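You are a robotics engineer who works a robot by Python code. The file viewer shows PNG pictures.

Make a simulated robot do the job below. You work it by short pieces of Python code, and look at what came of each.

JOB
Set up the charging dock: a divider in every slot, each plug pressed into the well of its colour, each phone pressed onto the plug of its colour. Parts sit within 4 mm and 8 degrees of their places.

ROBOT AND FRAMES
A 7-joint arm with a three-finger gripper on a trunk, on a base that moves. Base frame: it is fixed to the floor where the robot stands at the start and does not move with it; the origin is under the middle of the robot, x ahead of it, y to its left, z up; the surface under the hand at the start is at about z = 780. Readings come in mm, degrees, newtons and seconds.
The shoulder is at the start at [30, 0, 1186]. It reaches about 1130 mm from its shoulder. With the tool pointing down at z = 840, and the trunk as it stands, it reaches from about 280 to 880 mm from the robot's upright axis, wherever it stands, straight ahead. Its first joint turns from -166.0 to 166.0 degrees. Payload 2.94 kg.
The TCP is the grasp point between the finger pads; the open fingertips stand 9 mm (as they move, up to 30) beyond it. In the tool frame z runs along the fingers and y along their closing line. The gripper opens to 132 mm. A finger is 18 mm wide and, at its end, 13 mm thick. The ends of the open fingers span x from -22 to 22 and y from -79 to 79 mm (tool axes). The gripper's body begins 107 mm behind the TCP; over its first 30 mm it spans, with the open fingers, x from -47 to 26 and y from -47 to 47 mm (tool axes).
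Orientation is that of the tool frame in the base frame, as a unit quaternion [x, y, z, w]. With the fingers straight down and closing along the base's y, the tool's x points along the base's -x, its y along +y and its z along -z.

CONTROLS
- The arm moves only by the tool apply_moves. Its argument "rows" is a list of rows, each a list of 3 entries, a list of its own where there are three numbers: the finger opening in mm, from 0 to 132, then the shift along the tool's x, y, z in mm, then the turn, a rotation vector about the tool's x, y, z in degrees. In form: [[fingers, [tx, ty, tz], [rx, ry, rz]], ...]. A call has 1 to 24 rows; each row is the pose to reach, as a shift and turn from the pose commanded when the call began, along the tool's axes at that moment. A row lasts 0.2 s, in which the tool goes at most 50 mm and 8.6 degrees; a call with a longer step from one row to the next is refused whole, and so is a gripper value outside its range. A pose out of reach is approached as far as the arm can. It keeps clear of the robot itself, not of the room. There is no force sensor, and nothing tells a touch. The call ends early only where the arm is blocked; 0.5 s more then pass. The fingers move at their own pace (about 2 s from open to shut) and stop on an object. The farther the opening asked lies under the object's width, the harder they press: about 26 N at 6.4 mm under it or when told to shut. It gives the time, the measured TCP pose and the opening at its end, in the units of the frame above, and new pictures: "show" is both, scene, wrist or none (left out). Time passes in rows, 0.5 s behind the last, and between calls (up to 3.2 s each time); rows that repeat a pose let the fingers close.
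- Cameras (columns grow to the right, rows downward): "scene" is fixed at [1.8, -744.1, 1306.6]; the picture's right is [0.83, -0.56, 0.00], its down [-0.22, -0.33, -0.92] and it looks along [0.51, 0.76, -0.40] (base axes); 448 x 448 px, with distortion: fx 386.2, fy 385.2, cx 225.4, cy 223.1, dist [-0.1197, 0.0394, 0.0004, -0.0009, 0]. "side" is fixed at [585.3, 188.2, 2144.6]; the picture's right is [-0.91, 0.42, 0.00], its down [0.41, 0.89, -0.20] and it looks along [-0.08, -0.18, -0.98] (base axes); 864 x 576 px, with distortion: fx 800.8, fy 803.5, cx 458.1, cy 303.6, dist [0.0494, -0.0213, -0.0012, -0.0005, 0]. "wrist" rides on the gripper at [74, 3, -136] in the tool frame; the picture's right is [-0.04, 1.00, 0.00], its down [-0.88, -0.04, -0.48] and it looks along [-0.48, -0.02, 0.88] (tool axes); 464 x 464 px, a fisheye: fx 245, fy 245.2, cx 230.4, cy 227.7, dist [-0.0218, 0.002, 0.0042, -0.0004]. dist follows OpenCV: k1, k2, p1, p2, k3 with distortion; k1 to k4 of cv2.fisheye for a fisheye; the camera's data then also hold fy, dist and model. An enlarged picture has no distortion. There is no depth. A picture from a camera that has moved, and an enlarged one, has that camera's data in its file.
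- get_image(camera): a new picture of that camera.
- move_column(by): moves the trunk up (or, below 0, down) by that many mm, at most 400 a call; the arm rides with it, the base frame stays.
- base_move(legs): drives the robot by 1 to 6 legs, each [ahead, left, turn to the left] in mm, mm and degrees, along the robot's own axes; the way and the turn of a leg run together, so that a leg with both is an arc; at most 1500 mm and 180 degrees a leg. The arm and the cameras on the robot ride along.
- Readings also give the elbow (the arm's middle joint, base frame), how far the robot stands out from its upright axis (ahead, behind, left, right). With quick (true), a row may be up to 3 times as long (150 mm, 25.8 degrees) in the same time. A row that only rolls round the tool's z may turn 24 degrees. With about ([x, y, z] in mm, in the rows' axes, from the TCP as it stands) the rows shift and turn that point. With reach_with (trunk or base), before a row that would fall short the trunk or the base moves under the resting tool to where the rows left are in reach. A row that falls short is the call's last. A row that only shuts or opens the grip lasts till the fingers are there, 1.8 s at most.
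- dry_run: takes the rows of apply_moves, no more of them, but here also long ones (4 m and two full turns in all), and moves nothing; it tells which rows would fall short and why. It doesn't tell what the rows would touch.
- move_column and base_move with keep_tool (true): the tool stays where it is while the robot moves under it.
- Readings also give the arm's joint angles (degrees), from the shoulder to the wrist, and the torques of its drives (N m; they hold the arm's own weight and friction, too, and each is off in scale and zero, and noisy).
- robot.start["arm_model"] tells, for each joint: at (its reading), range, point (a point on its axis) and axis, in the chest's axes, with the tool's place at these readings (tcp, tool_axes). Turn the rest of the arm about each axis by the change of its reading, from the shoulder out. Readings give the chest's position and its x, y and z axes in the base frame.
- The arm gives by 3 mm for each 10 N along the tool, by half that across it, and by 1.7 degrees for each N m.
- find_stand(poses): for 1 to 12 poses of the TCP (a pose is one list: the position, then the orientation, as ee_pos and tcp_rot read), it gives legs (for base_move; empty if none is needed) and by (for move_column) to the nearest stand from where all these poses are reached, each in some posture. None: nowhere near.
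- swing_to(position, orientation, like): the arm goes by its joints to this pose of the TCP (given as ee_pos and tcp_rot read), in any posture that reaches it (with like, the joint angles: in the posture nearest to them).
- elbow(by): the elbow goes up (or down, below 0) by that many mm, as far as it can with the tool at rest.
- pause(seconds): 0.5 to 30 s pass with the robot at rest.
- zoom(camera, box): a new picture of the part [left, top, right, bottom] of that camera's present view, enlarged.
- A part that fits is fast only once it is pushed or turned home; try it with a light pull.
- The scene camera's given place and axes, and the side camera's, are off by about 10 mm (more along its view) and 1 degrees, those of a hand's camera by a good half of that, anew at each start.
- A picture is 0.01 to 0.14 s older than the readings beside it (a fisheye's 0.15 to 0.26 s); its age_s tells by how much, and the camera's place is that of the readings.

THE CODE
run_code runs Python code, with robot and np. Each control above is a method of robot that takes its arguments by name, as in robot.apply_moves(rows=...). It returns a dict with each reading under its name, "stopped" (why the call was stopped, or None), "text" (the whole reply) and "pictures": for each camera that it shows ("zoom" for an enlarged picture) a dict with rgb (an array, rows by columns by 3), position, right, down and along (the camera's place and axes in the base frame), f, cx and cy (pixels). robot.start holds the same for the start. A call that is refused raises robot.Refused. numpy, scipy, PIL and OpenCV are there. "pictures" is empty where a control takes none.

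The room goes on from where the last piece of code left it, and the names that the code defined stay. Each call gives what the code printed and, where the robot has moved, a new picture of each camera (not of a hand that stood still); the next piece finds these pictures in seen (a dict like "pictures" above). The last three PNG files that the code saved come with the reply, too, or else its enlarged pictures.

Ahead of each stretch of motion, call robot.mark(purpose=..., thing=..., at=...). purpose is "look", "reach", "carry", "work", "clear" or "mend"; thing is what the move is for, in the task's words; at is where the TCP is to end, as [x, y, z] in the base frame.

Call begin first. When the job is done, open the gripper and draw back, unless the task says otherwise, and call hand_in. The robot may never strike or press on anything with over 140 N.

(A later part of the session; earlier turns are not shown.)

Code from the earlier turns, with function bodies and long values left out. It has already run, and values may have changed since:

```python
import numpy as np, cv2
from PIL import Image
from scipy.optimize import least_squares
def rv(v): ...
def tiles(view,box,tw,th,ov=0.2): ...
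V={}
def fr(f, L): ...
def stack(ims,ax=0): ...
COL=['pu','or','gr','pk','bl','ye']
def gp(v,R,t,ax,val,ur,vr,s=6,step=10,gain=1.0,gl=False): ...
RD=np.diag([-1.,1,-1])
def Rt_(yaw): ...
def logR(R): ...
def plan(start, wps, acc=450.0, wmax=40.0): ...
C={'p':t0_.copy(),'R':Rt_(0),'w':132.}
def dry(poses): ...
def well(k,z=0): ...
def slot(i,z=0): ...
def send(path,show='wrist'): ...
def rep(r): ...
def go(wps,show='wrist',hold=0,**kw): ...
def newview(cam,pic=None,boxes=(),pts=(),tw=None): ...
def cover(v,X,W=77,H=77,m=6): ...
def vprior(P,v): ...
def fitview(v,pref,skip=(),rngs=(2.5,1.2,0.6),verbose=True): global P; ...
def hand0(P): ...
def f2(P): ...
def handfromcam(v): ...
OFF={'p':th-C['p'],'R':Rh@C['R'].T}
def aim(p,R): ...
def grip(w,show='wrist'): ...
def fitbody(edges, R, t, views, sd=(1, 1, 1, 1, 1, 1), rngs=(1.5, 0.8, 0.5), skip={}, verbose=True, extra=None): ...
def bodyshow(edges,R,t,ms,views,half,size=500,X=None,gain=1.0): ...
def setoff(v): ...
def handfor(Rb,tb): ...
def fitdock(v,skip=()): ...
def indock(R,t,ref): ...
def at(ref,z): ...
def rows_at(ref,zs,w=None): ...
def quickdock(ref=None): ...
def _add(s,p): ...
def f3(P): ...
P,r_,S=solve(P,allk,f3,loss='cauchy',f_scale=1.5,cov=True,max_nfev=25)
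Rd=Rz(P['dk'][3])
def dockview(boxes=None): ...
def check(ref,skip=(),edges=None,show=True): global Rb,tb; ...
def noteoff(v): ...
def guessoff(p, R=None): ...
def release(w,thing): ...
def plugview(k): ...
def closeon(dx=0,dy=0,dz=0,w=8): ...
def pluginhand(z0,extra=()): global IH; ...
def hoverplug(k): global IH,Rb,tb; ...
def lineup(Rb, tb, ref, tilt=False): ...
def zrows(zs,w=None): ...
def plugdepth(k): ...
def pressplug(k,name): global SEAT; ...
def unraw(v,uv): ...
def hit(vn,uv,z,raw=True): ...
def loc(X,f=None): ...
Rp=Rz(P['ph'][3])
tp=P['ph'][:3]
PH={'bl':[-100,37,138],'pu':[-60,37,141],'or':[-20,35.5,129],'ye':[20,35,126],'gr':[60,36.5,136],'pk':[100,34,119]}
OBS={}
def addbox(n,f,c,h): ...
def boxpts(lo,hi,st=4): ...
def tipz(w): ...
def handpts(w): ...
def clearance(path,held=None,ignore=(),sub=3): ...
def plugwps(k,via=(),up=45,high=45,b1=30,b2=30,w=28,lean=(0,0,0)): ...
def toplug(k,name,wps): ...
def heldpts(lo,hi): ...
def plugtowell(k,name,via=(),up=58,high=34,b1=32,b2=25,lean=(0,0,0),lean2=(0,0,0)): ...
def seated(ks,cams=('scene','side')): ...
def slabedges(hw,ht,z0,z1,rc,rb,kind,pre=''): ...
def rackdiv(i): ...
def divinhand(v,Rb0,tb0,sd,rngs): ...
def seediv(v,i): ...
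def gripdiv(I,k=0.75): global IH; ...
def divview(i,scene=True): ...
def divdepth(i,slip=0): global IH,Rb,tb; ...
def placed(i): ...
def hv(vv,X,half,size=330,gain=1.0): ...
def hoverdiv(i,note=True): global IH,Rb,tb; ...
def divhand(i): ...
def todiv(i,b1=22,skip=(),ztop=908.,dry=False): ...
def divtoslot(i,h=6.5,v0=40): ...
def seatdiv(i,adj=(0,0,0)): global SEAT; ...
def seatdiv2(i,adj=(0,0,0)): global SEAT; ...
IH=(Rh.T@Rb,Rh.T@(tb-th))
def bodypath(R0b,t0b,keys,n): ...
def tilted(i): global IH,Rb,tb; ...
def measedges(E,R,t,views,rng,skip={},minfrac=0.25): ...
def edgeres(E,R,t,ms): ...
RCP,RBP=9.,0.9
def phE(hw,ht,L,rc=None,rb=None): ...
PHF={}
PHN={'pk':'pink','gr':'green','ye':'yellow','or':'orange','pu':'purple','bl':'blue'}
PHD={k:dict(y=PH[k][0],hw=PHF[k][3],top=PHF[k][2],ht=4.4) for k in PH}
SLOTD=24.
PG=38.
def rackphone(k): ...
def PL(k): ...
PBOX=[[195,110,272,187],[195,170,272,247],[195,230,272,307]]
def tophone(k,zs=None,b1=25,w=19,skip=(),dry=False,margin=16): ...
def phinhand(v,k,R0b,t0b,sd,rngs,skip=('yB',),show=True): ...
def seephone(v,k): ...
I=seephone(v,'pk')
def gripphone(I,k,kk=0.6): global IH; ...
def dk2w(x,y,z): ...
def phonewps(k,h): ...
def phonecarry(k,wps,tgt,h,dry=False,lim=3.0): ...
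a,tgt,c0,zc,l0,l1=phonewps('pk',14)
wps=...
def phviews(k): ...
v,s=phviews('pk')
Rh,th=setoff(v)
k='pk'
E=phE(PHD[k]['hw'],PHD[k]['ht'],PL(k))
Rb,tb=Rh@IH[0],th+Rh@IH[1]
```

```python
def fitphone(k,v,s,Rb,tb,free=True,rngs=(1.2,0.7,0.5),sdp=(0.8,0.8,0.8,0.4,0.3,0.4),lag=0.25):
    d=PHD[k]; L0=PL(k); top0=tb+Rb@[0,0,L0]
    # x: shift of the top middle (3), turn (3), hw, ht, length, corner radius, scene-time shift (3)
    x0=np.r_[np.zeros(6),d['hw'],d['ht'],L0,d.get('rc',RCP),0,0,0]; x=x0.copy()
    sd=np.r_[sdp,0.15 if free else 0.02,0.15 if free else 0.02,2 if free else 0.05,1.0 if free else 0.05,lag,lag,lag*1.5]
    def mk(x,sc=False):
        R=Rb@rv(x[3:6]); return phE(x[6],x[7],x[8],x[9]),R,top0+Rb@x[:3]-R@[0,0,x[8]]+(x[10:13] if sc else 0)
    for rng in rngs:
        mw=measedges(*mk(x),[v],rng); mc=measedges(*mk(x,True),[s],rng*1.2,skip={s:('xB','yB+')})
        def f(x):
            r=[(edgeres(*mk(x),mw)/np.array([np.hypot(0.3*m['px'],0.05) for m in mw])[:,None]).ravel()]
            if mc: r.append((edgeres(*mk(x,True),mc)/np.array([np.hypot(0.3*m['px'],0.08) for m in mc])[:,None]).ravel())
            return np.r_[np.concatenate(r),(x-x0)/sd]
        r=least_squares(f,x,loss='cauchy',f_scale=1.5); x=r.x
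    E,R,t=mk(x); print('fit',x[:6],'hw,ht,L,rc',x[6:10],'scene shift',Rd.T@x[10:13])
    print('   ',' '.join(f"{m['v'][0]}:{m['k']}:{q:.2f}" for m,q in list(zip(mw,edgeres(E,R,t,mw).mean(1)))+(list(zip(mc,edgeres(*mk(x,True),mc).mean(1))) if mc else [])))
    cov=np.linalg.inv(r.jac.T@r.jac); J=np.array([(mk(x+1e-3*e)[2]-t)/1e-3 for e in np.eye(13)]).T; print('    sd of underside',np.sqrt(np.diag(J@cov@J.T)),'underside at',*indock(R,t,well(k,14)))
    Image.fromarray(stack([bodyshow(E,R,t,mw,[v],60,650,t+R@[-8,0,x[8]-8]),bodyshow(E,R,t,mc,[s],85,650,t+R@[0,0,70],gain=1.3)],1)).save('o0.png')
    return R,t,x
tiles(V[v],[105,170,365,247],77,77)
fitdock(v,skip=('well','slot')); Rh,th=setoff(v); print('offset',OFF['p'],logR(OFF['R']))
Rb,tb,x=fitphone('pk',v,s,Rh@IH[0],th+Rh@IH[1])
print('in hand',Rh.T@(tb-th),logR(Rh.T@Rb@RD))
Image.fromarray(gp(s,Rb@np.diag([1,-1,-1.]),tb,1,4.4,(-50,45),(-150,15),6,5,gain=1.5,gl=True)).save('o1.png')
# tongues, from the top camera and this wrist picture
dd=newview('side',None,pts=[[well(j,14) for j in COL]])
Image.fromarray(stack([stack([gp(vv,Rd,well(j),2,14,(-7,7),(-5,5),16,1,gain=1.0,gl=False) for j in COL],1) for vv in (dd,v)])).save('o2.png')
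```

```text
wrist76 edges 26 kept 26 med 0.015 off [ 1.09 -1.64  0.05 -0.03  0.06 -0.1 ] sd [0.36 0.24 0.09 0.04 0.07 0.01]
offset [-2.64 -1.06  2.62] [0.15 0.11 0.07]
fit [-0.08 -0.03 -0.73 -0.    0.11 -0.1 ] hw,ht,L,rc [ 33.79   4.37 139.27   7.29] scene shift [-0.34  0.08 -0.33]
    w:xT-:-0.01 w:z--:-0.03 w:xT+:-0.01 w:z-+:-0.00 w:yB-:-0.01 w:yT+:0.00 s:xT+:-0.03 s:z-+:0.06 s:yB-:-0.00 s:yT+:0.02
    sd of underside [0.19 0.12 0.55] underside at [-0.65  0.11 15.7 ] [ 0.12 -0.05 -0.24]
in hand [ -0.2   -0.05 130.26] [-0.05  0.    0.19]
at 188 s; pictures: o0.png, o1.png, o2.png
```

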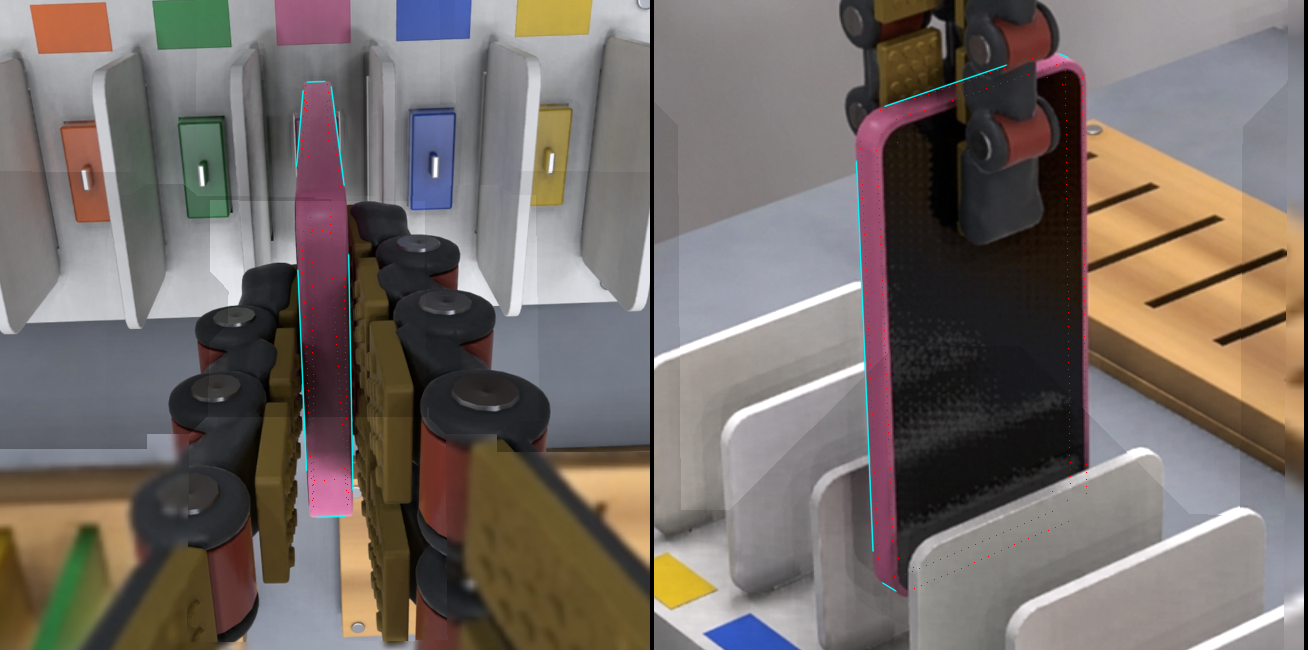

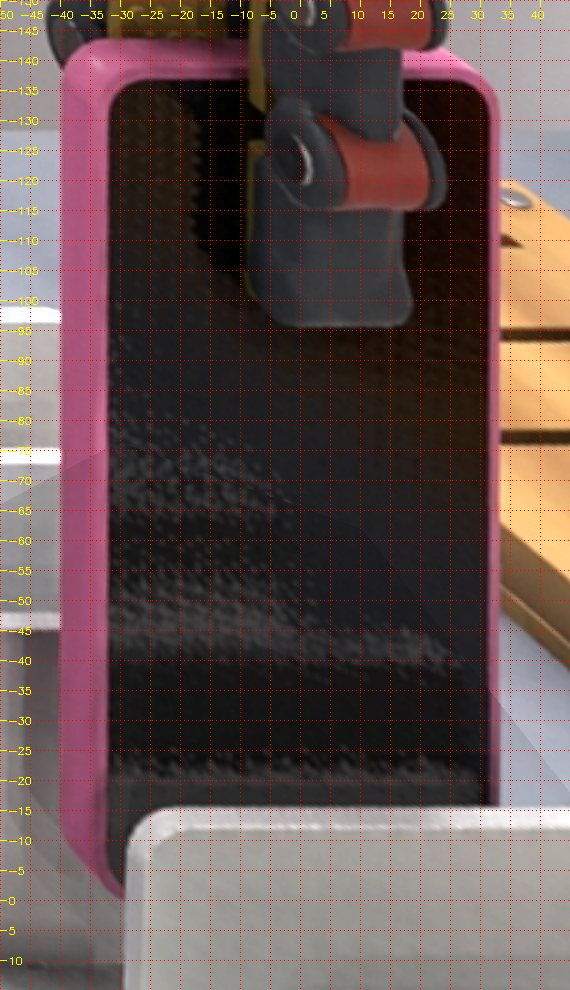

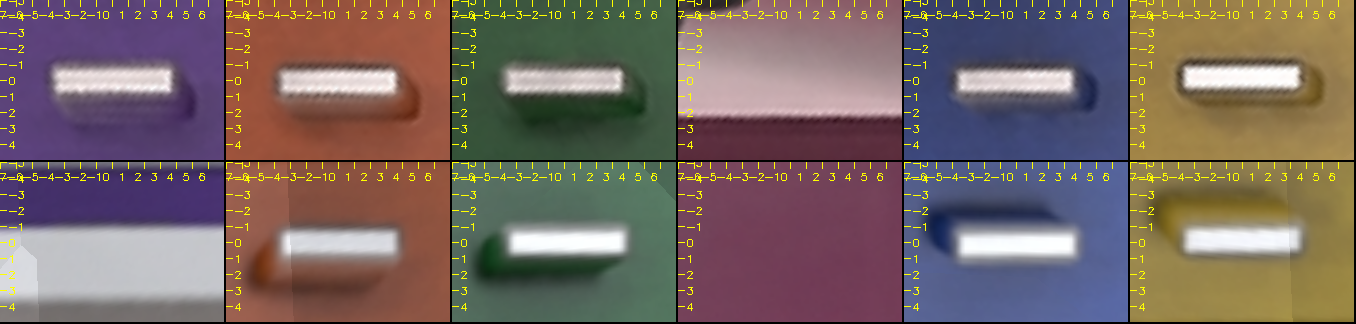

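```python
SLOTD=22.3; RCP=7.6
for j in PHD: PHD[j]['hw']=PHF[j][3]+0.1
PHD['pk'].update(hw=x[6],ht=x[7],rc=x[9]); 
IH=(Rh.T@Rb,Rh.T@(tb-th))
TONG={'pu':(0,0),'or':(0.05,0.02),'gr':(0.1,0),'pk':(0.1,-0.05),'bl':(0.1,0.05),'ye':(0.05,-0.15)}
def tongue(k): return well(k,14)+Rd@np.r_[TONG[k],0]
def phviews(k):
    v=newview('wrist',None,boxes=PBOX+[[105,95,215,172],[255,95,365,172],[195,75,272,152],[105,170,182,247],[288,170,365,247]])
    fitdock(v,skip=('well','slot'))
    s=newview('scene',None,pts=[[well(k,5)+Rd@[-42,0,0],well(k,190)+Rd@[-42,0,0],well(k,190)+Rd@[42,0,0],well(k,50)+Rd@[42,0,0]]])
    return v,s
def seeheld(k,free=False,**kw):
    global Rb,tb,IH
    v,s=phviews(k); Rh,th=setoff(v); print('offset',OFF['p'],logR(OFF['R'])); print('by the hand',*indock(Rh@IH[0],th+Rh@IH[1],tongue(k)))
    Rb,tb,x=fitphone(k,v,s,Rh@IH[0],th+Rh@IH[1],free=free,**kw)
    if free: PHD[k].update(hw=x[6],ht=x[7],rc=x[9],top=x[8]-SLOTD)
    old=IH[1]; IH=(Rh.T@Rb,Rh.T@(tb-th)); print('moved in hand',IH[1]-old,'tilt',logR(IH[0]@RD)); return v,s
PHD['pk']['top']=x[8]-SLOTD
SEAT=lineup(Rb,tb,tongue('pk')+Rd@[0.1,-0.05,0])
robot.mark(purpose='carry',thing='pink phone',at=[float(q) for q in SEAT[0]+OFF['p']])
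r=send(zrows([14,10.5,6.5,4,3.1,3,3]),None); rep(r)
v,s=seeheld('pk',sdp=(0.3,0.3,0.3,0.2,0.15,0.2))
```

```text
t 189.6 pos [365.8, -77.7, 949.8] d [-2.97 -1.43  2.02] ypr [ 8.26  0.11 -0.12] cmd [ 8.46 -0.09 -0.14] w 8.7 q [13.1, -5.0, 37.2, 123.6, 0.2, 24.0, -21.6] tq [0.26, -12.94, -25.52, -9.69, 0.02, 0.16, 0.1] chest [3.9, 0.5, 1188.0]
wrist77 edges 26 kept 26 med 0.015 off [ 0.58 -0.44  0.92 -0.09  0.02 -0.09] sd [0.36 0.22 0.08 0.04 0.07 0.01]
offset [-2.68 -0.29  2.15] [ 0.14  0.14 -0.16]
by the hand [0.12 0.7  2.53] [ 0.12 -0.03 -0.23]
fit [ 0.05  0.01 -0.05 -0.01  0.02  0.02] hw,ht,L,rc [ 33.79   4.37 139.28   7.29] scene shift [-0.33  0.03 -0.23]
    w:xT-:-0.01 w:z--:-0.04 w:xT+:-0.00 w:z-+:-0.00 w:yB-:-0.01 w:yT+:0.00 s:xT+:0.04 s:z-+:-0.03 s:yB-:0.50 s:yT+:0.01
    sd of underside [0.07 0.1  0.18] underside at [0.22 0.64 2.46] [ 0.11 -0.01 -0.21]
moved in hand [-0.   -0.01  0.07] tilt [-0.04  0.02  0.17]
at 190 s; pictures: scene, wrist, side, o0.png
```

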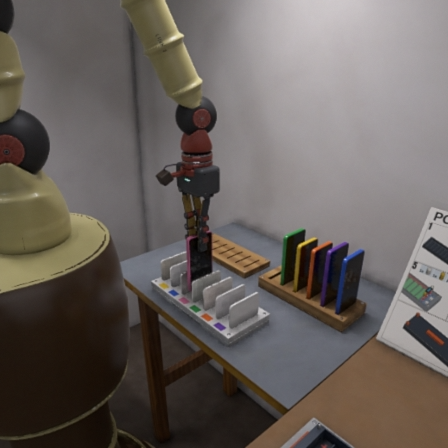

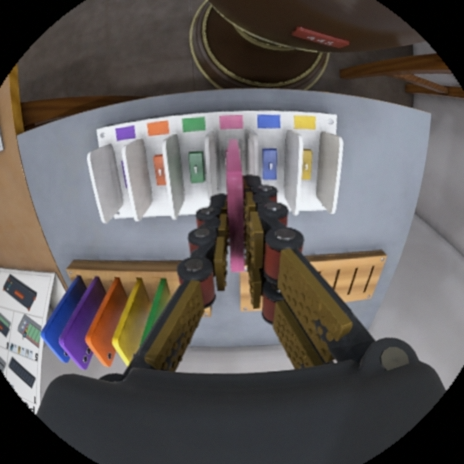

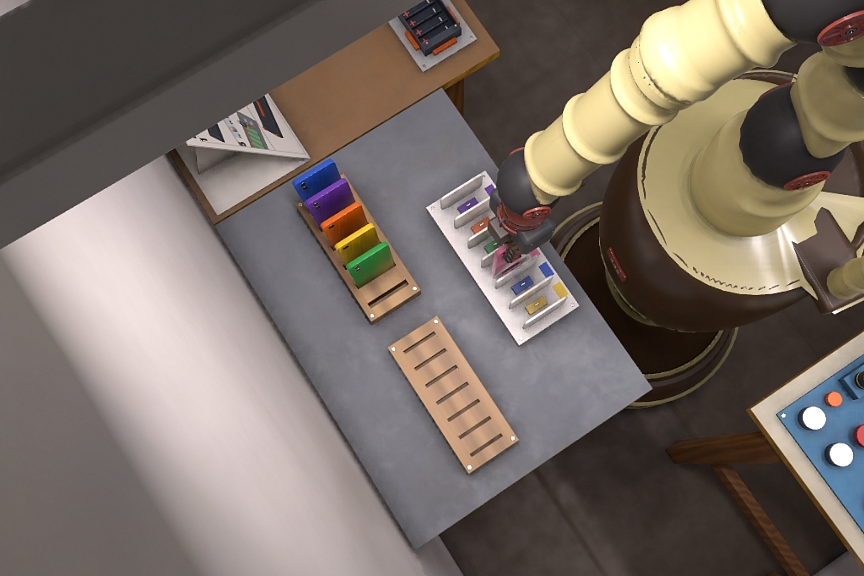

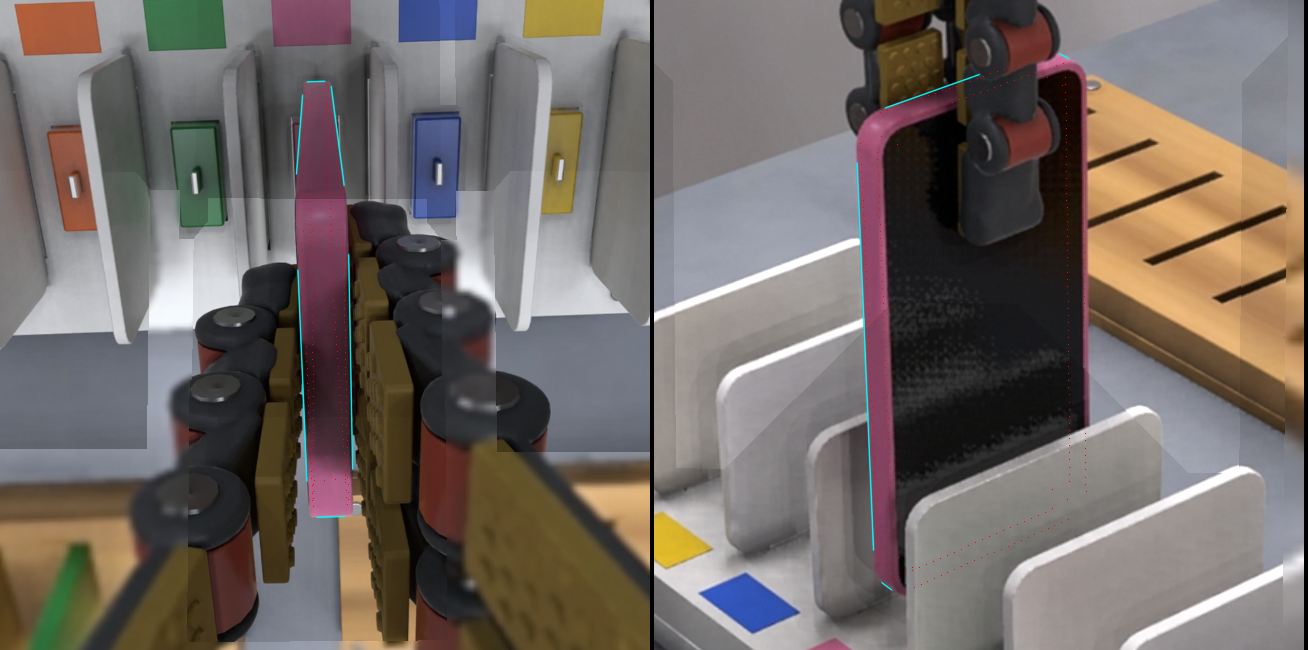

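```python
RBP=0.5
SEAT=lineup(Rb,tb,tongue('pk')+Rd@[0.05,0.0,0])
robot.mark(purpose='work',thing='pink phone',at=[float(q) for q in SEAT[0]+OFF['p']-[0,0,6]])
r=send(zrows([2.1,1.4,0.5,-0.8,-2.5,-4.2,-5]),None); rep(r)
v,s=seeheld('pk',sdp=(0.4,0.4,1.0,0.3,0.2,0.2))
```

```text
t 191.2 pos [366.6, -78.2, 943.0] d [-2.2  -1.24  2.68] ypr [ 8.83 -0.12 -0.11] cmd [ 8.67 -0.09 -0.14] w 8.7 q [13.2, -4.3, 37.7, 123.3, 0.1, 23.1, -22.1] tq [0.82, -12.86, -24.08, -8.46, 0.09, 0.14, 0.04] chest [3.9, 0.6, 1188.1]
wrist78 edges 26 kept 26 med 0.016 off [-0.51 -0.67  0.17 -0.09  0.05  0.05] sd [0.34 0.21 0.08 0.04 0.07 0.01]
offset [-2.52 -0.65  3.28] [0.13 0.2  0.11]
by the hand [ 0.01 -0.38 -3.87] [0.11 0.06 0.27]
fit [ 0.03 -0.01 -0.02 -0.01  0.01 -0.01] hw,ht,L,rc [ 33.8    4.37 139.27   7.29] scene shift [ 0.06 -0.12 -0.17]
    w:xT-:-0.02 w:z--:-0.08 w:xT+:-0.02 w:z-+:0.12 w:yB-:0.01 w:yT+:0.01 s:z+-:0.01 s:xT+:0.18 s:z-+:-0.01 s:yB-:0.08 s:yT+:-0.12
    sd of underside [0.07 0.1  0.2 ] underside at [ 0.12 -0.46 -3.89] [0.1  0.06 0.26]
moved in hand [-0.01 -0.02  0.02] tilt [-0.03  0.03  0.18]
at 191 s; pictures: scene, wrist, side, o0.png
```

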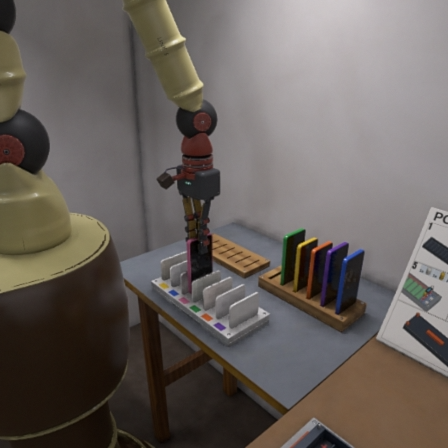

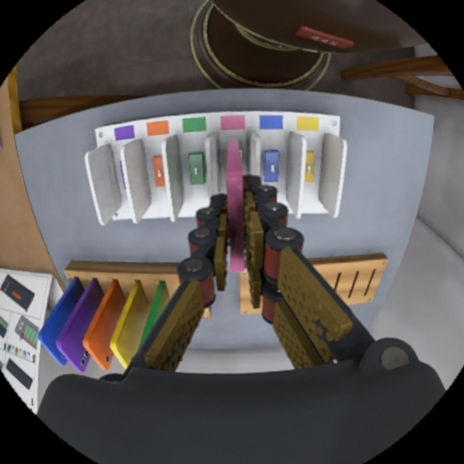

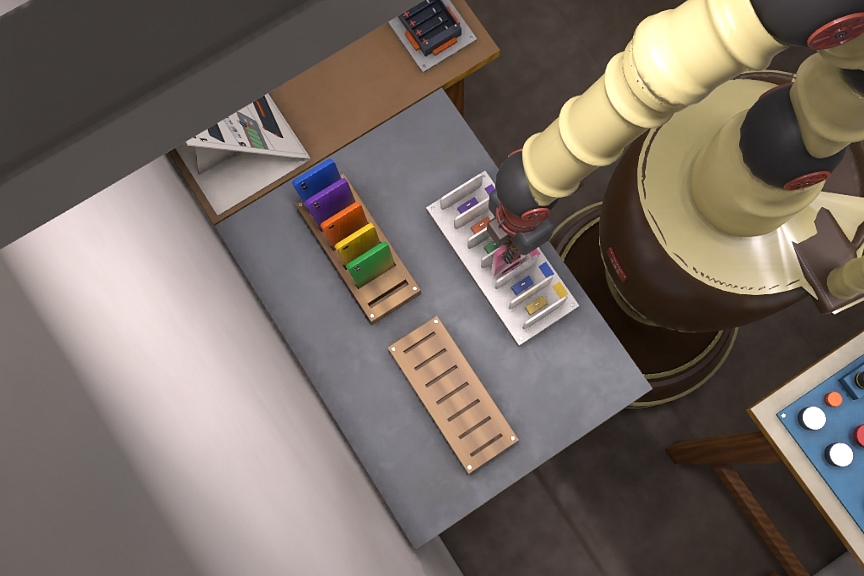

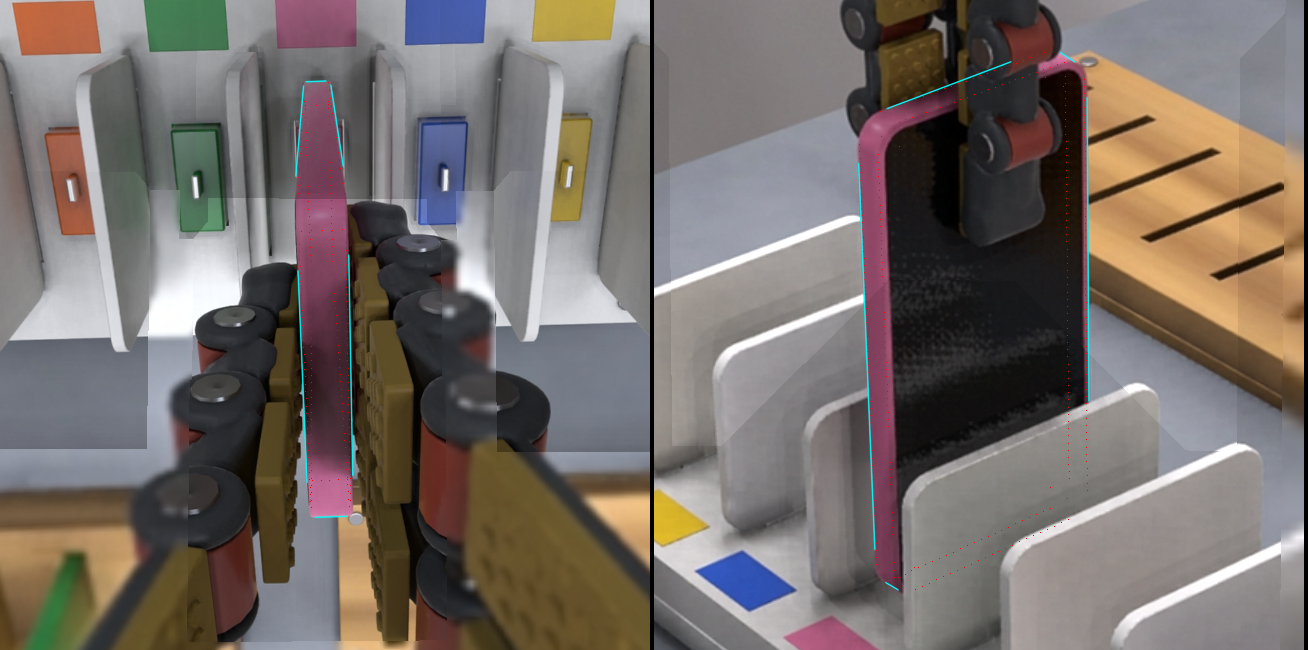

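```python
SEAT=(SEAT[0]+Rd@[0,0.3,0],SEAT[1])
r=send(zrows([-7.5,-10,-12,-12.5]),None); rep(r)
v,s=seeheld('pk',sdp=(0.4,0.4,1.0,0.3,0.2,0.2))
```

```text
t 192.0 pos [367.3, -78.8, 942.8] d [-1.46 -2.13  9.98] ypr [ 8.83 -0.11  0.12] cmd [ 8.67 -0.09 -0.14] w 8.7 q [13.1, -3.7, 37.7, 122.7, -0.2, 23.4, -21.6] tq [-0.3, -8.89, -17.43, -6.75, 0.12, -0.8, 0.06] chest [0.6, 0.3, 1187.1]
wrist79 edges 26 kept 26 med 0.017 off [-0.18 -1.29 -0.28 -0.08  0.   -0.  ] sd [0.34 0.21 0.08 0.04 0.07 0.01]
offset [-2.14 -0.75  9.5 ] [0.06 0.45 0.1 ]
by the hand [-0.19 -0.35 -5.17] [0.06 0.32 0.25]
fit [ 0.14 -0.02 -0.12  0.02  0.06 -0.01] hw,ht,L,rc [ 33.79   4.37 139.27   7.29] scene shift [ 0.11 -0.13 -0.03]
    w:xT-:-0.02 w:z--:-0.12 w:xT+:-0.01 w:z-+:0.11 w:yB-:0.00 w:yT+:0.00 s:z+-:0.02 s:xT+:-0.00 s:z-+:-0.01 s:yB-:0.26 s:yT+:-0.20
    sd of underside [0.07 0.11 0.21] underside at [-0.1  -0.36 -5.29] [0.09 0.38 0.24]
moved in hand [0.   0.03 0.13] tilt [-0.06  0.09  0.19]
at 192 s; pictures: scene, wrist, side, o0.png
```

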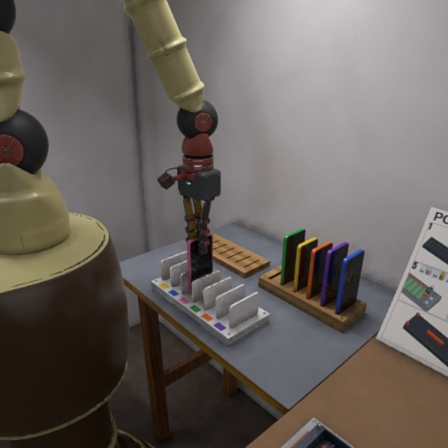

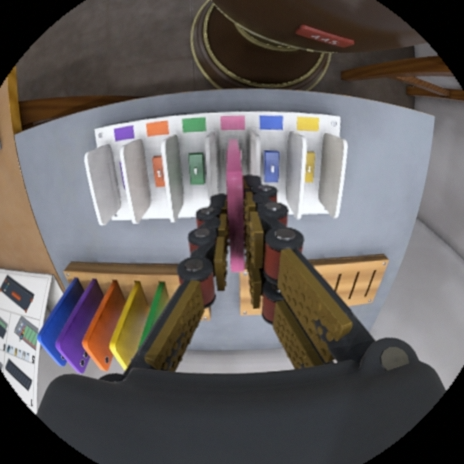

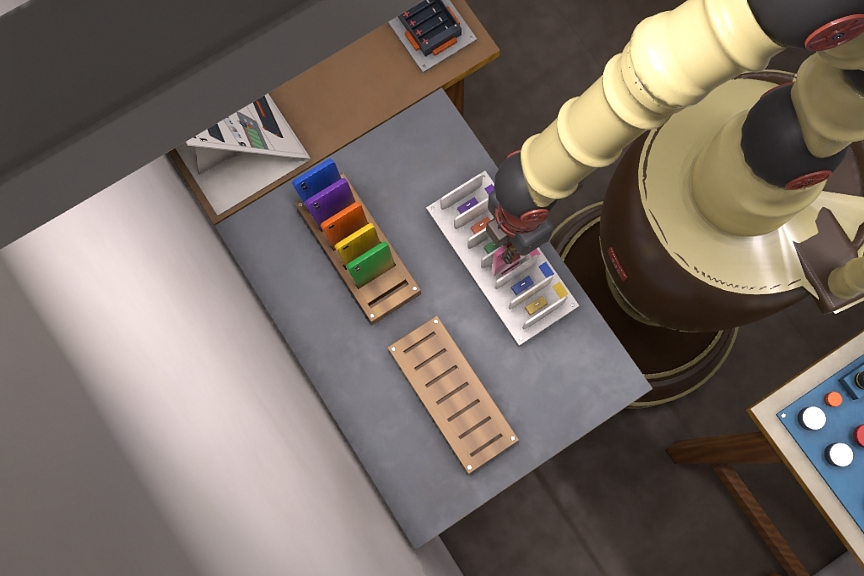

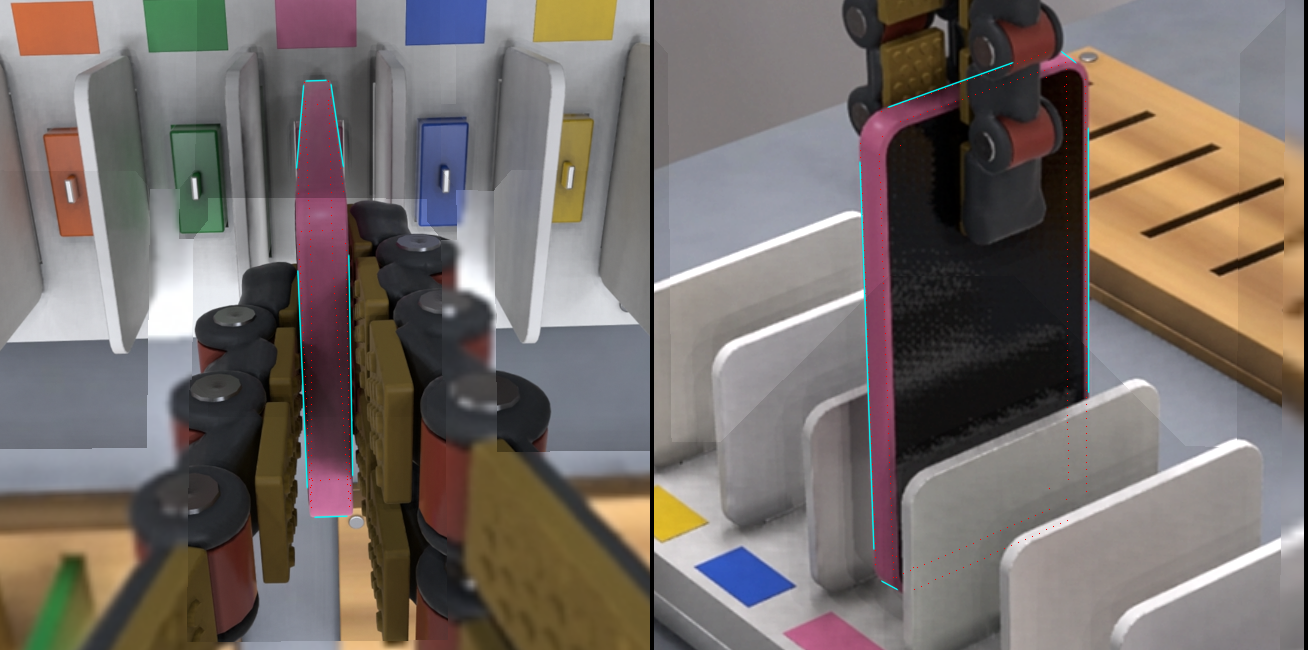

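```python
r=send(zrows([-9,-5.5,-3.4,-3.2]),None); rep(r)
def phhand(k):
    v=newview('wrist',None,boxes=[[195,110,272,187],[195,230,272,307],[105,95,215,172],[255,95,365,172],[195,75,272,152],[105,170,182,247],[288,170,365,247]])
    fitdock(v,skip=('well','slot')); Rh,th=handfromcam(v); d=indock(Rh@IH[0],th+Rh@IH[1],tongue(k)); print('by the hand',*d,'cmd z',(C['p']-SEAT[0])[2])
    I=phinhand(v,k,IH[0],IH[1],(0.1,0.4,1.5,0.5,0.05,0.3),(1.0,0.5),skip=('z',),show=False); d2=indock(Rh@I[0],th+Rh@I[1],tongue(k)); print('seen',*d2); return d2[0]
RCP=7.3
d=phhand('pk')
```

```text
t 192.9 pos [366.6, -78.5, 942.6] d [-2.16 -1.83  0.48] ypr [ 8.72 -0.11  0.01] cmd [ 8.67 -0.09 -0.14] w 8.7 q [13.2, -4.3, 37.8, 123.3, 0.0, 23.1, -21.9] tq [0.43, -15.7, -28.19, -10.4, 0.16, 0.04, 0.03] chest [4.2, 0.1, 1187.9]
wrist80 edges 26 kept 26 med 0.015 off [ 0.06 -2.28 -0.14 -0.07  0.12  0.01] sd [0.35 0.21 0.08 0.04 0.07 0.01]
by the hand [-0.09 -0.47 -5.33] [0.1  0.29 0.25] cmd z -3.2000000000000455
body dx [-0.05 -0.    0.07  0.02  0.    0.07] sd [0.08 0.38 0.2  0.16 0.05 0.15]
   w80:xT-:-0.04 w80:xT+:-0.05 w80:yB-:0.05 w80:yT+:0.01
in hand [ -0.16  -0.06 130.41] [-0.08  0.09  0.12] at tips [-0.32 -0.19 29.14]
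seen [-0.14 -0.48 -5.26] [0.12 0.3  0.32]
at 193 s; pictures: scene, wrist, side, 854_zoom.png, 855_zoom.png, 856_zoom.png
```

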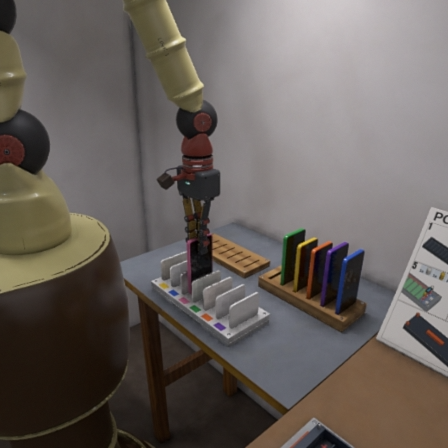

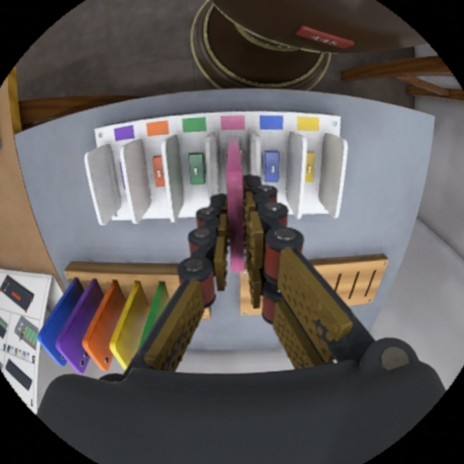

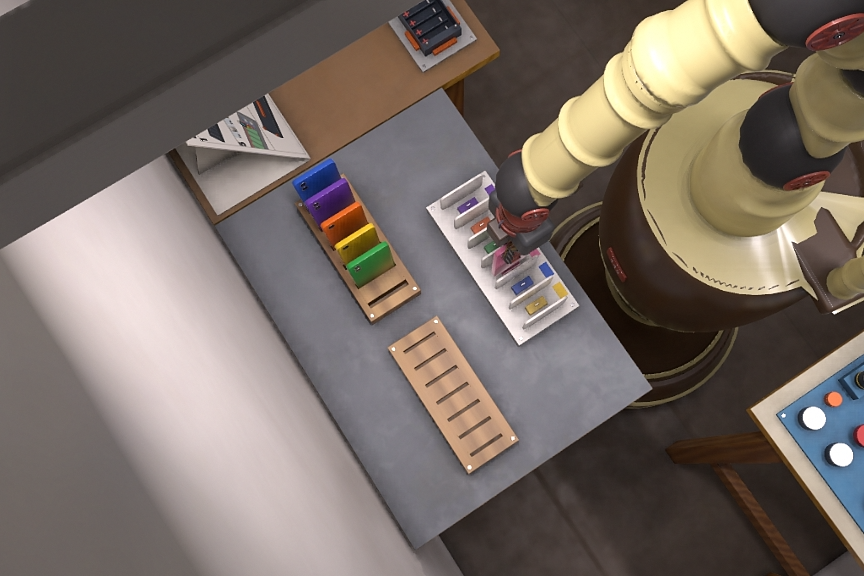

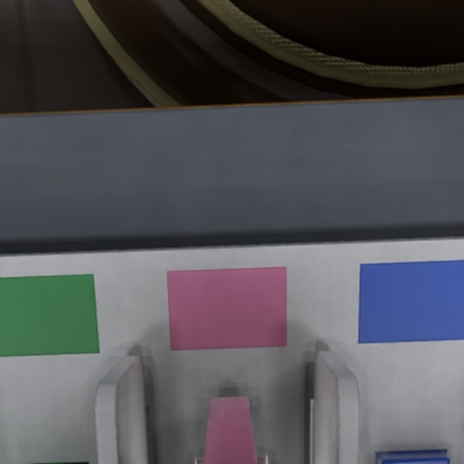

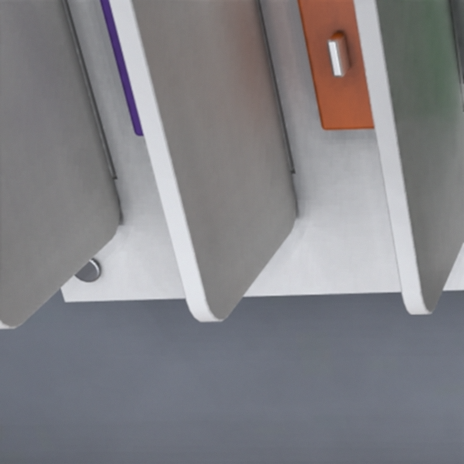

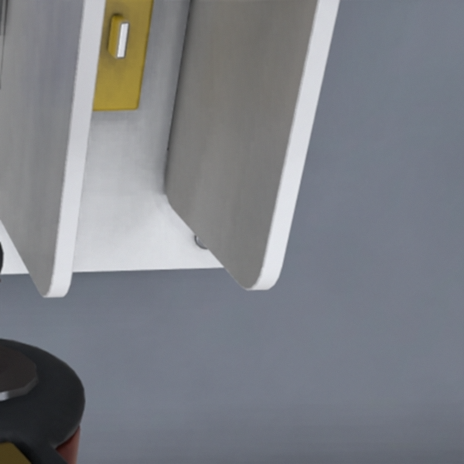

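```python
def phoneset(k): addbox('inphone_'+k,P['dk'],[0,(COL.index(k)-2.5)*42,8+PL(k)/2],[PHD[k]['hw'],4.5,PL(k)/2])
def standing(k):
    v=newview('wrist',None,boxes=[[195,110,272,187],[195,170,272,247],[195,230,272,307],[105,95,215,172],[255,95,365,172]])
    fitdock(v,skip=('well','slot')); Rh,th=handfromcam(v)
    I=phinhand(v,k,Rh.T@Rd,Rh.T@(tongue(k)-[0,0,5.3]-th),(0.4,0.5,1,1,0.3,0.5),(1.5,0.8,0.5),skip=(),show=True); d2=indock(Rh@I[0],th+Rh@I[1],tongue(k)); print('stands at',*d2); return d2
release(19,'pink phone'); phoneset('pk')
d2=standing('pk')
```

```text
wrist81 edges 26 kept 26 med 0.015 off [-0.08 -1.93  0.33 -0.03  0.1   0.  ] sd [0.99 0.3  0.1  0.06 0.21 0.01]
body dx [-0.29  0.18  0.77  0.43 -0.04  0.34] sd [0.1  0.25 0.61 0.1  0.23 0.14]
   w81:xT-:-0.03 w81:z--:-0.01 w81:xT+:-0.04 w81:z-+:-0.10 w81:yB-:0.01 w81:yT+:0.01
in hand [ -0.18   0.87 132.07] [-0.41 -0.22  0.1 ] at tips [ 0.22  0.14 30.8 ]
stands at [-0.29  0.18 -4.53] [ 0.43 -0.04  0.34]
at 194 s; pictures: scene, wrist, side, o0.png
```

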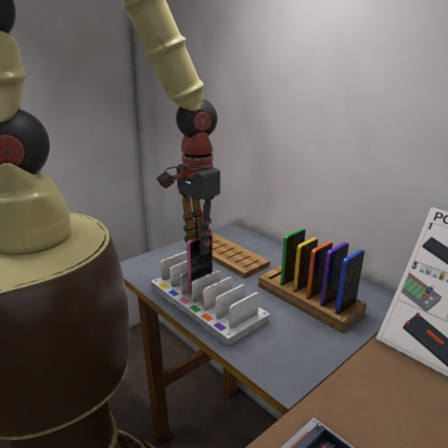

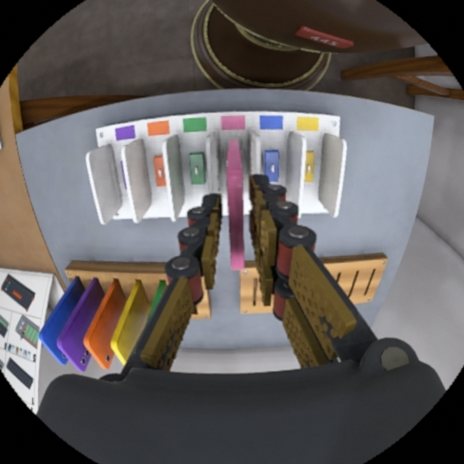

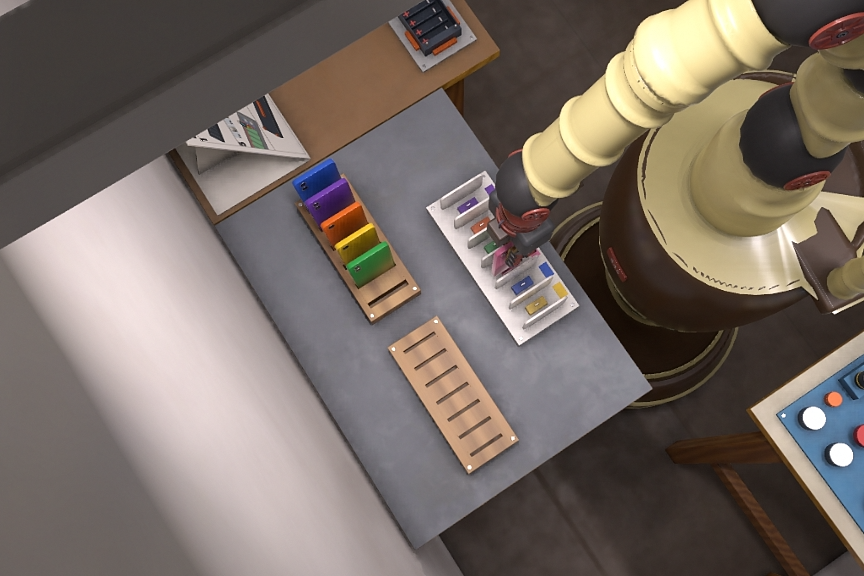

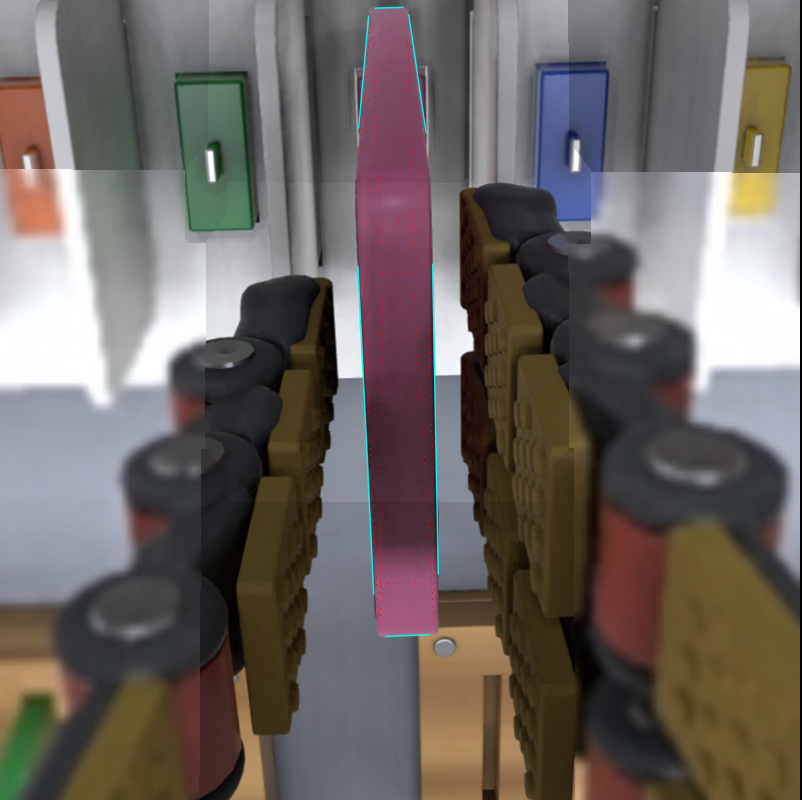

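```python
v=tophone('gr',zs=1006,b1=24); I=seephone(v,'gr')
def checkphones(ks,cams=('scene','side')):
    vs=[newview(c,None,pts=[[well(k,z)+Rd@[x,0,0] for k in ks for z in(5,178) for x in(-42,42)]]) for c in cams]; out={}
    for k in ks:
        d=PHD[k]; E=phE(d['hw'],d['ht'],PL(k),d.get('rc'))
        R,t,ms=fitbody(E,Rd,tongue(k)-[0,0,5.5],vs,sd=(0.3,0.3,2,0.7,0.5,0.5),rngs=(1.6,0.9,0.6),skip={v:('xB','yB') for v in vs},verbose=False)
        out[k]=(R,t,ms,E); print(k,*indock(R,t,tongue(k)),'top over dock',(t+R@[0,0,PL(k)])[2]-P['dk'][2],'rack top',PHF[k][2].round(1),[m['v'][:2]+':'+m['k'] for m in ms])
    return out,vs
o,vs=checkphones(['pk']); R,t,ms,E=o['pk']
Image.fromarray(bodyshow(E,R,t,ms,vs,85,600,t+[0,0,70],gain=1.2)).save('o1.png')
```

```text
16 [('inphone_pk', (3.9, 3)), ('phone_gr', (4.3, 11)), ('phone_ye', (4.9, 15)), ('phone_or', (44.9, 15)), ('set_4', (53.7, 0)), ('set_3', (53.8, 0)), ('set_2', (65.4, 0))]
16 rows t 197.4 pos [581.6, -158.6, 931.4] d [-0.95 -1.71  1.29] ypr [8.38 0.01 0.11] cmd [ 8.23 -0.11 -0.23] w 19.1 q [16.1, 21.8, 29.3, 91.3, -0.2, 37.4, -24.2] tq [0.72, -23.41, -32.39, -12.76, 0.03, 0.11, 0.02] chest [6.1, -0.0, 1187.7]
body dx [ 0.94  0.16 -1.31  0.06 -0.08  0.01] sd [0.73 0.28 0.53 0.11 0.26 0.1 ]
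   w82:xT-:-0.01 w82:z--:-0.10 w82:xT+:-0.01 w82:z-+:-0.05 w82:yT+:-0.01
in hand [ -0.94   0.16 146.77] [-0.06 -0.08 -0.01] at tips [-0.77  0.04 29.61]
offset [-3.22 -1.12  2.81] [0.   0.31 0.13]
pk [ 0.02 -0.11 -5.4 ] [0.15 0.15 0.25] top over dock 147.86833837076915 rack top 117.3 ['sc:z+-', 'sc:xT+', 'sc:z-+', 'sc:yT+', 'si:xT-', 'si:z+-', 'si:z-+', 'si:yT-']
at 197 s; pictures: scene, wrist, side, o0.png, o1.png
```

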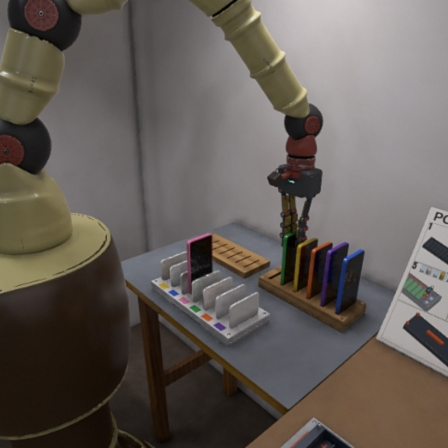

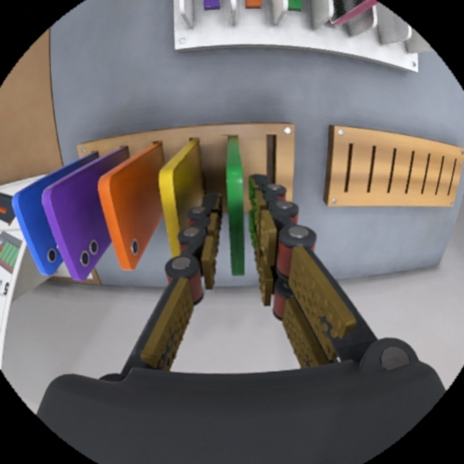

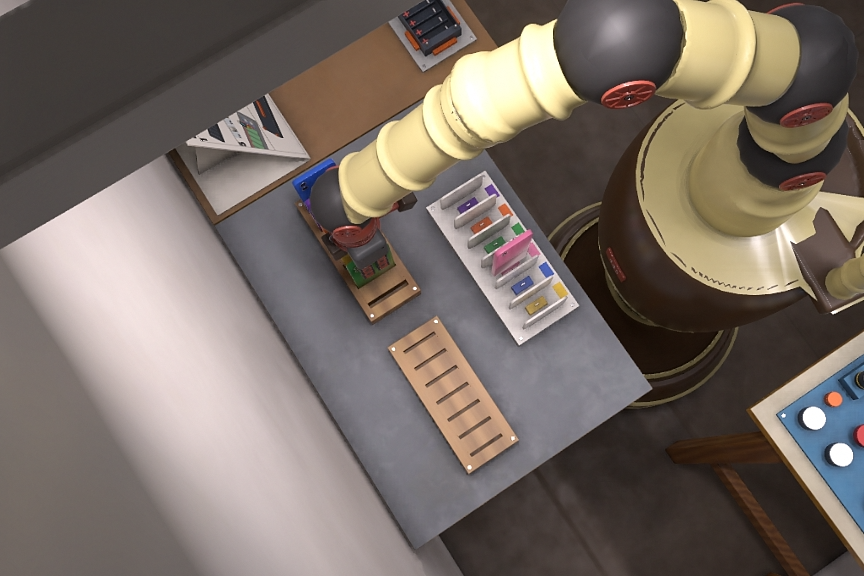

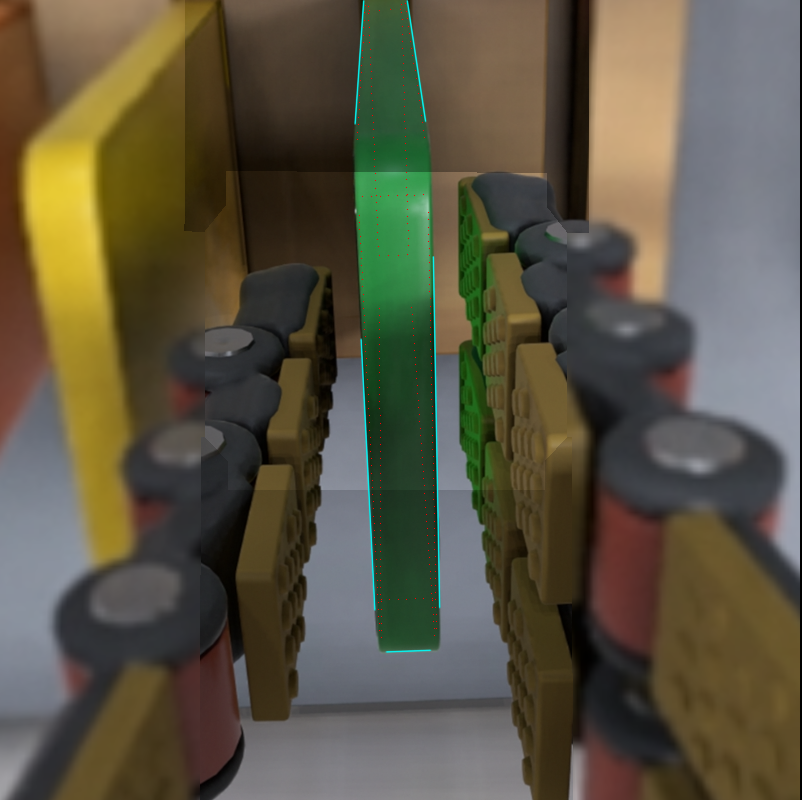

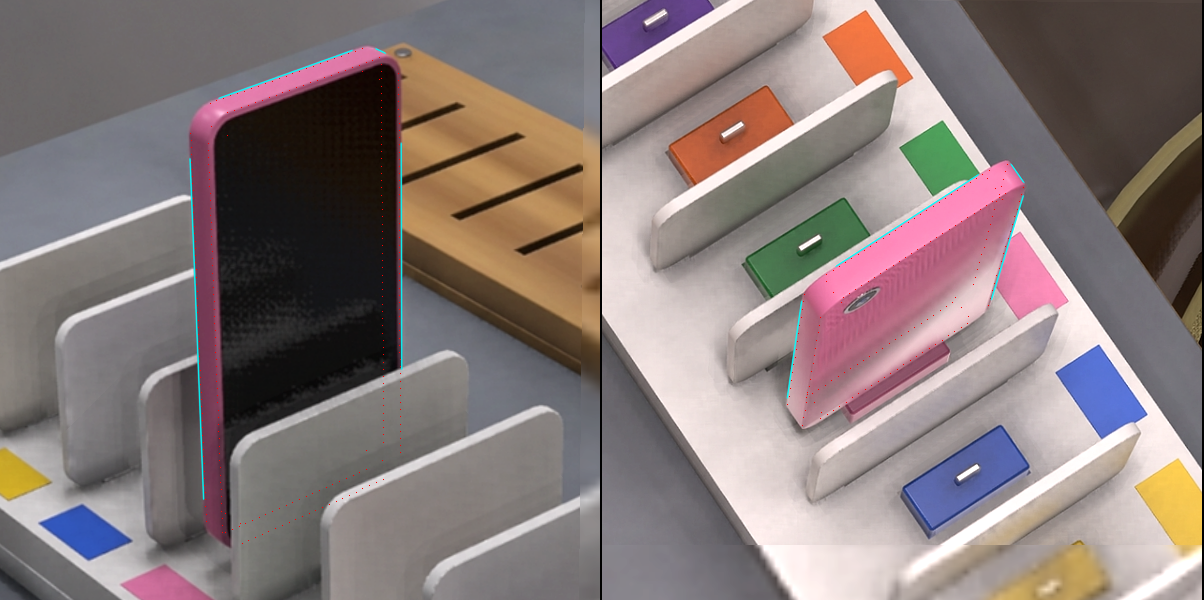

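```python
PHD['pk']['top']=117.2; 
I=(I[0],I[1]+[0,0,0.5]); SLOTD=22.8; RCP=7.9; PHD['pk']['rc']=7.9
def overdock(k,h=9,lift=100,b1=38,b2=32,via=None,dry=False):
    a,tgt,c0,zc,l0,l1=phonewps(k,h); zc=c0[2]+lift
    wps=[dict(p=c0+[0,0,20],v=45,b=3),dict(p=np.r_[c0[:2],zc],b=b1)]+(via(l0,l1,zc) if via else [])+[dict(p=np.r_[a['p'][:2],zc],R=a['R'],b=b2),dict(p=a['p']+[0,0,6],v=130,b=3),dict(**a,v=24)]
    phonecarry(k,wps,tgt,h,dry=dry)
v=gripphone(I,'gr')
overdock('gr')
v,s=seeheld('gr',free=True)
```

```text
t 198.4 pos [581.9, -158.4, 931.7] d [-0.65 -1.51  1.59] ypr [8.38 0.02 0.23] cmd [ 8.23 -0.11 -0.23] w 8.5 q [16.1, 21.8, 29.3, 91.2, -0.2, 37.5, -24.2] tq [0.01, -23.91, -32.47, -12.38, -0.02, -0.01, 0.08] chest [6.1, -0.0, 1187.7]
body dx [-0.16  0.29 -0.24  0.13 -0.08 -0.11] sd [0.42 0.24 0.43 0.09 0.16 0.11]
   w83:xT-:-0.06 w83:z--:-0.03 w83:xT+:-0.04 w83:z-+:-0.01 w83:yT+:-0.00
in hand [ -0.78   0.29 147.51] [-0.18 -0.16  0.1 ] at tips [-0.45 -0.08 29.85]
18 [('phone_ye', (9.7, 0)), ('set_2', (13.3, 13)), ('set_3', (14.3, 17)), ('plug_gr', (14.9, 17)), ('inphone_pk', (19.6, 17)), ('dock', (22.8, 17)), ('plug_or', (33.0, 17))]
19 rows t 202.3 pos [373.0, -118.6, 972.1] d [-0.86 -0.85  0.71] ypr [ 8.26 -0.24 -0.1 ] cmd [ 8.18 -0.13 -0.16] w 8.5 q [19.2, -6.2, 36.1, 121.3, -0.2, 28.5, -27.3] tq [0.5, -13.63, -26.24, -10.94, 0.11, -0.06, 0.0] chest [3.2, 0.3, 1187.9]
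wrist84 edges 26 kept 26 med 0.014 off [ 0.1   0.29  1.11 -0.03 -0.04  0.02] sd [0.44 0.28 0.09 0.05 0.08 0.01]
offset [-2.6  -0.44  2.73] [-0.01  0.13  0.11]
by the hand [-0.23  0.6   9.47] [ 0.07 -0.19 -0.14]
fit [-0.46  0.02  0.52 -0.05  0.07 -0.11] hw,ht,L,rc [ 36.94   4.4  155.26   7.86] scene shift [ 0.15 -0.14 -0.68]
    w:xT-:-0.01 w:z--:-0.08 w:xT+:-0.02 w:z-+:0.06 w:yB-:0.01 w:yT+:0.03 s:z+-:0.00 s:xT+:0.03 s:z-+:-0.17 s:yB-:-0.02 s:yT+:-0.12
    sd of underside [0.12 0.13 0.35] underside at [-0.77  0.49 10.4 ] [ 0.02 -0.12 -0.25]
moved in hand [ 0.64 -0.11 -0.93] tilt [-0.14 -0.1   0.2 ]
at 202 s; pictures: scene, wrist, side, o0.png
```

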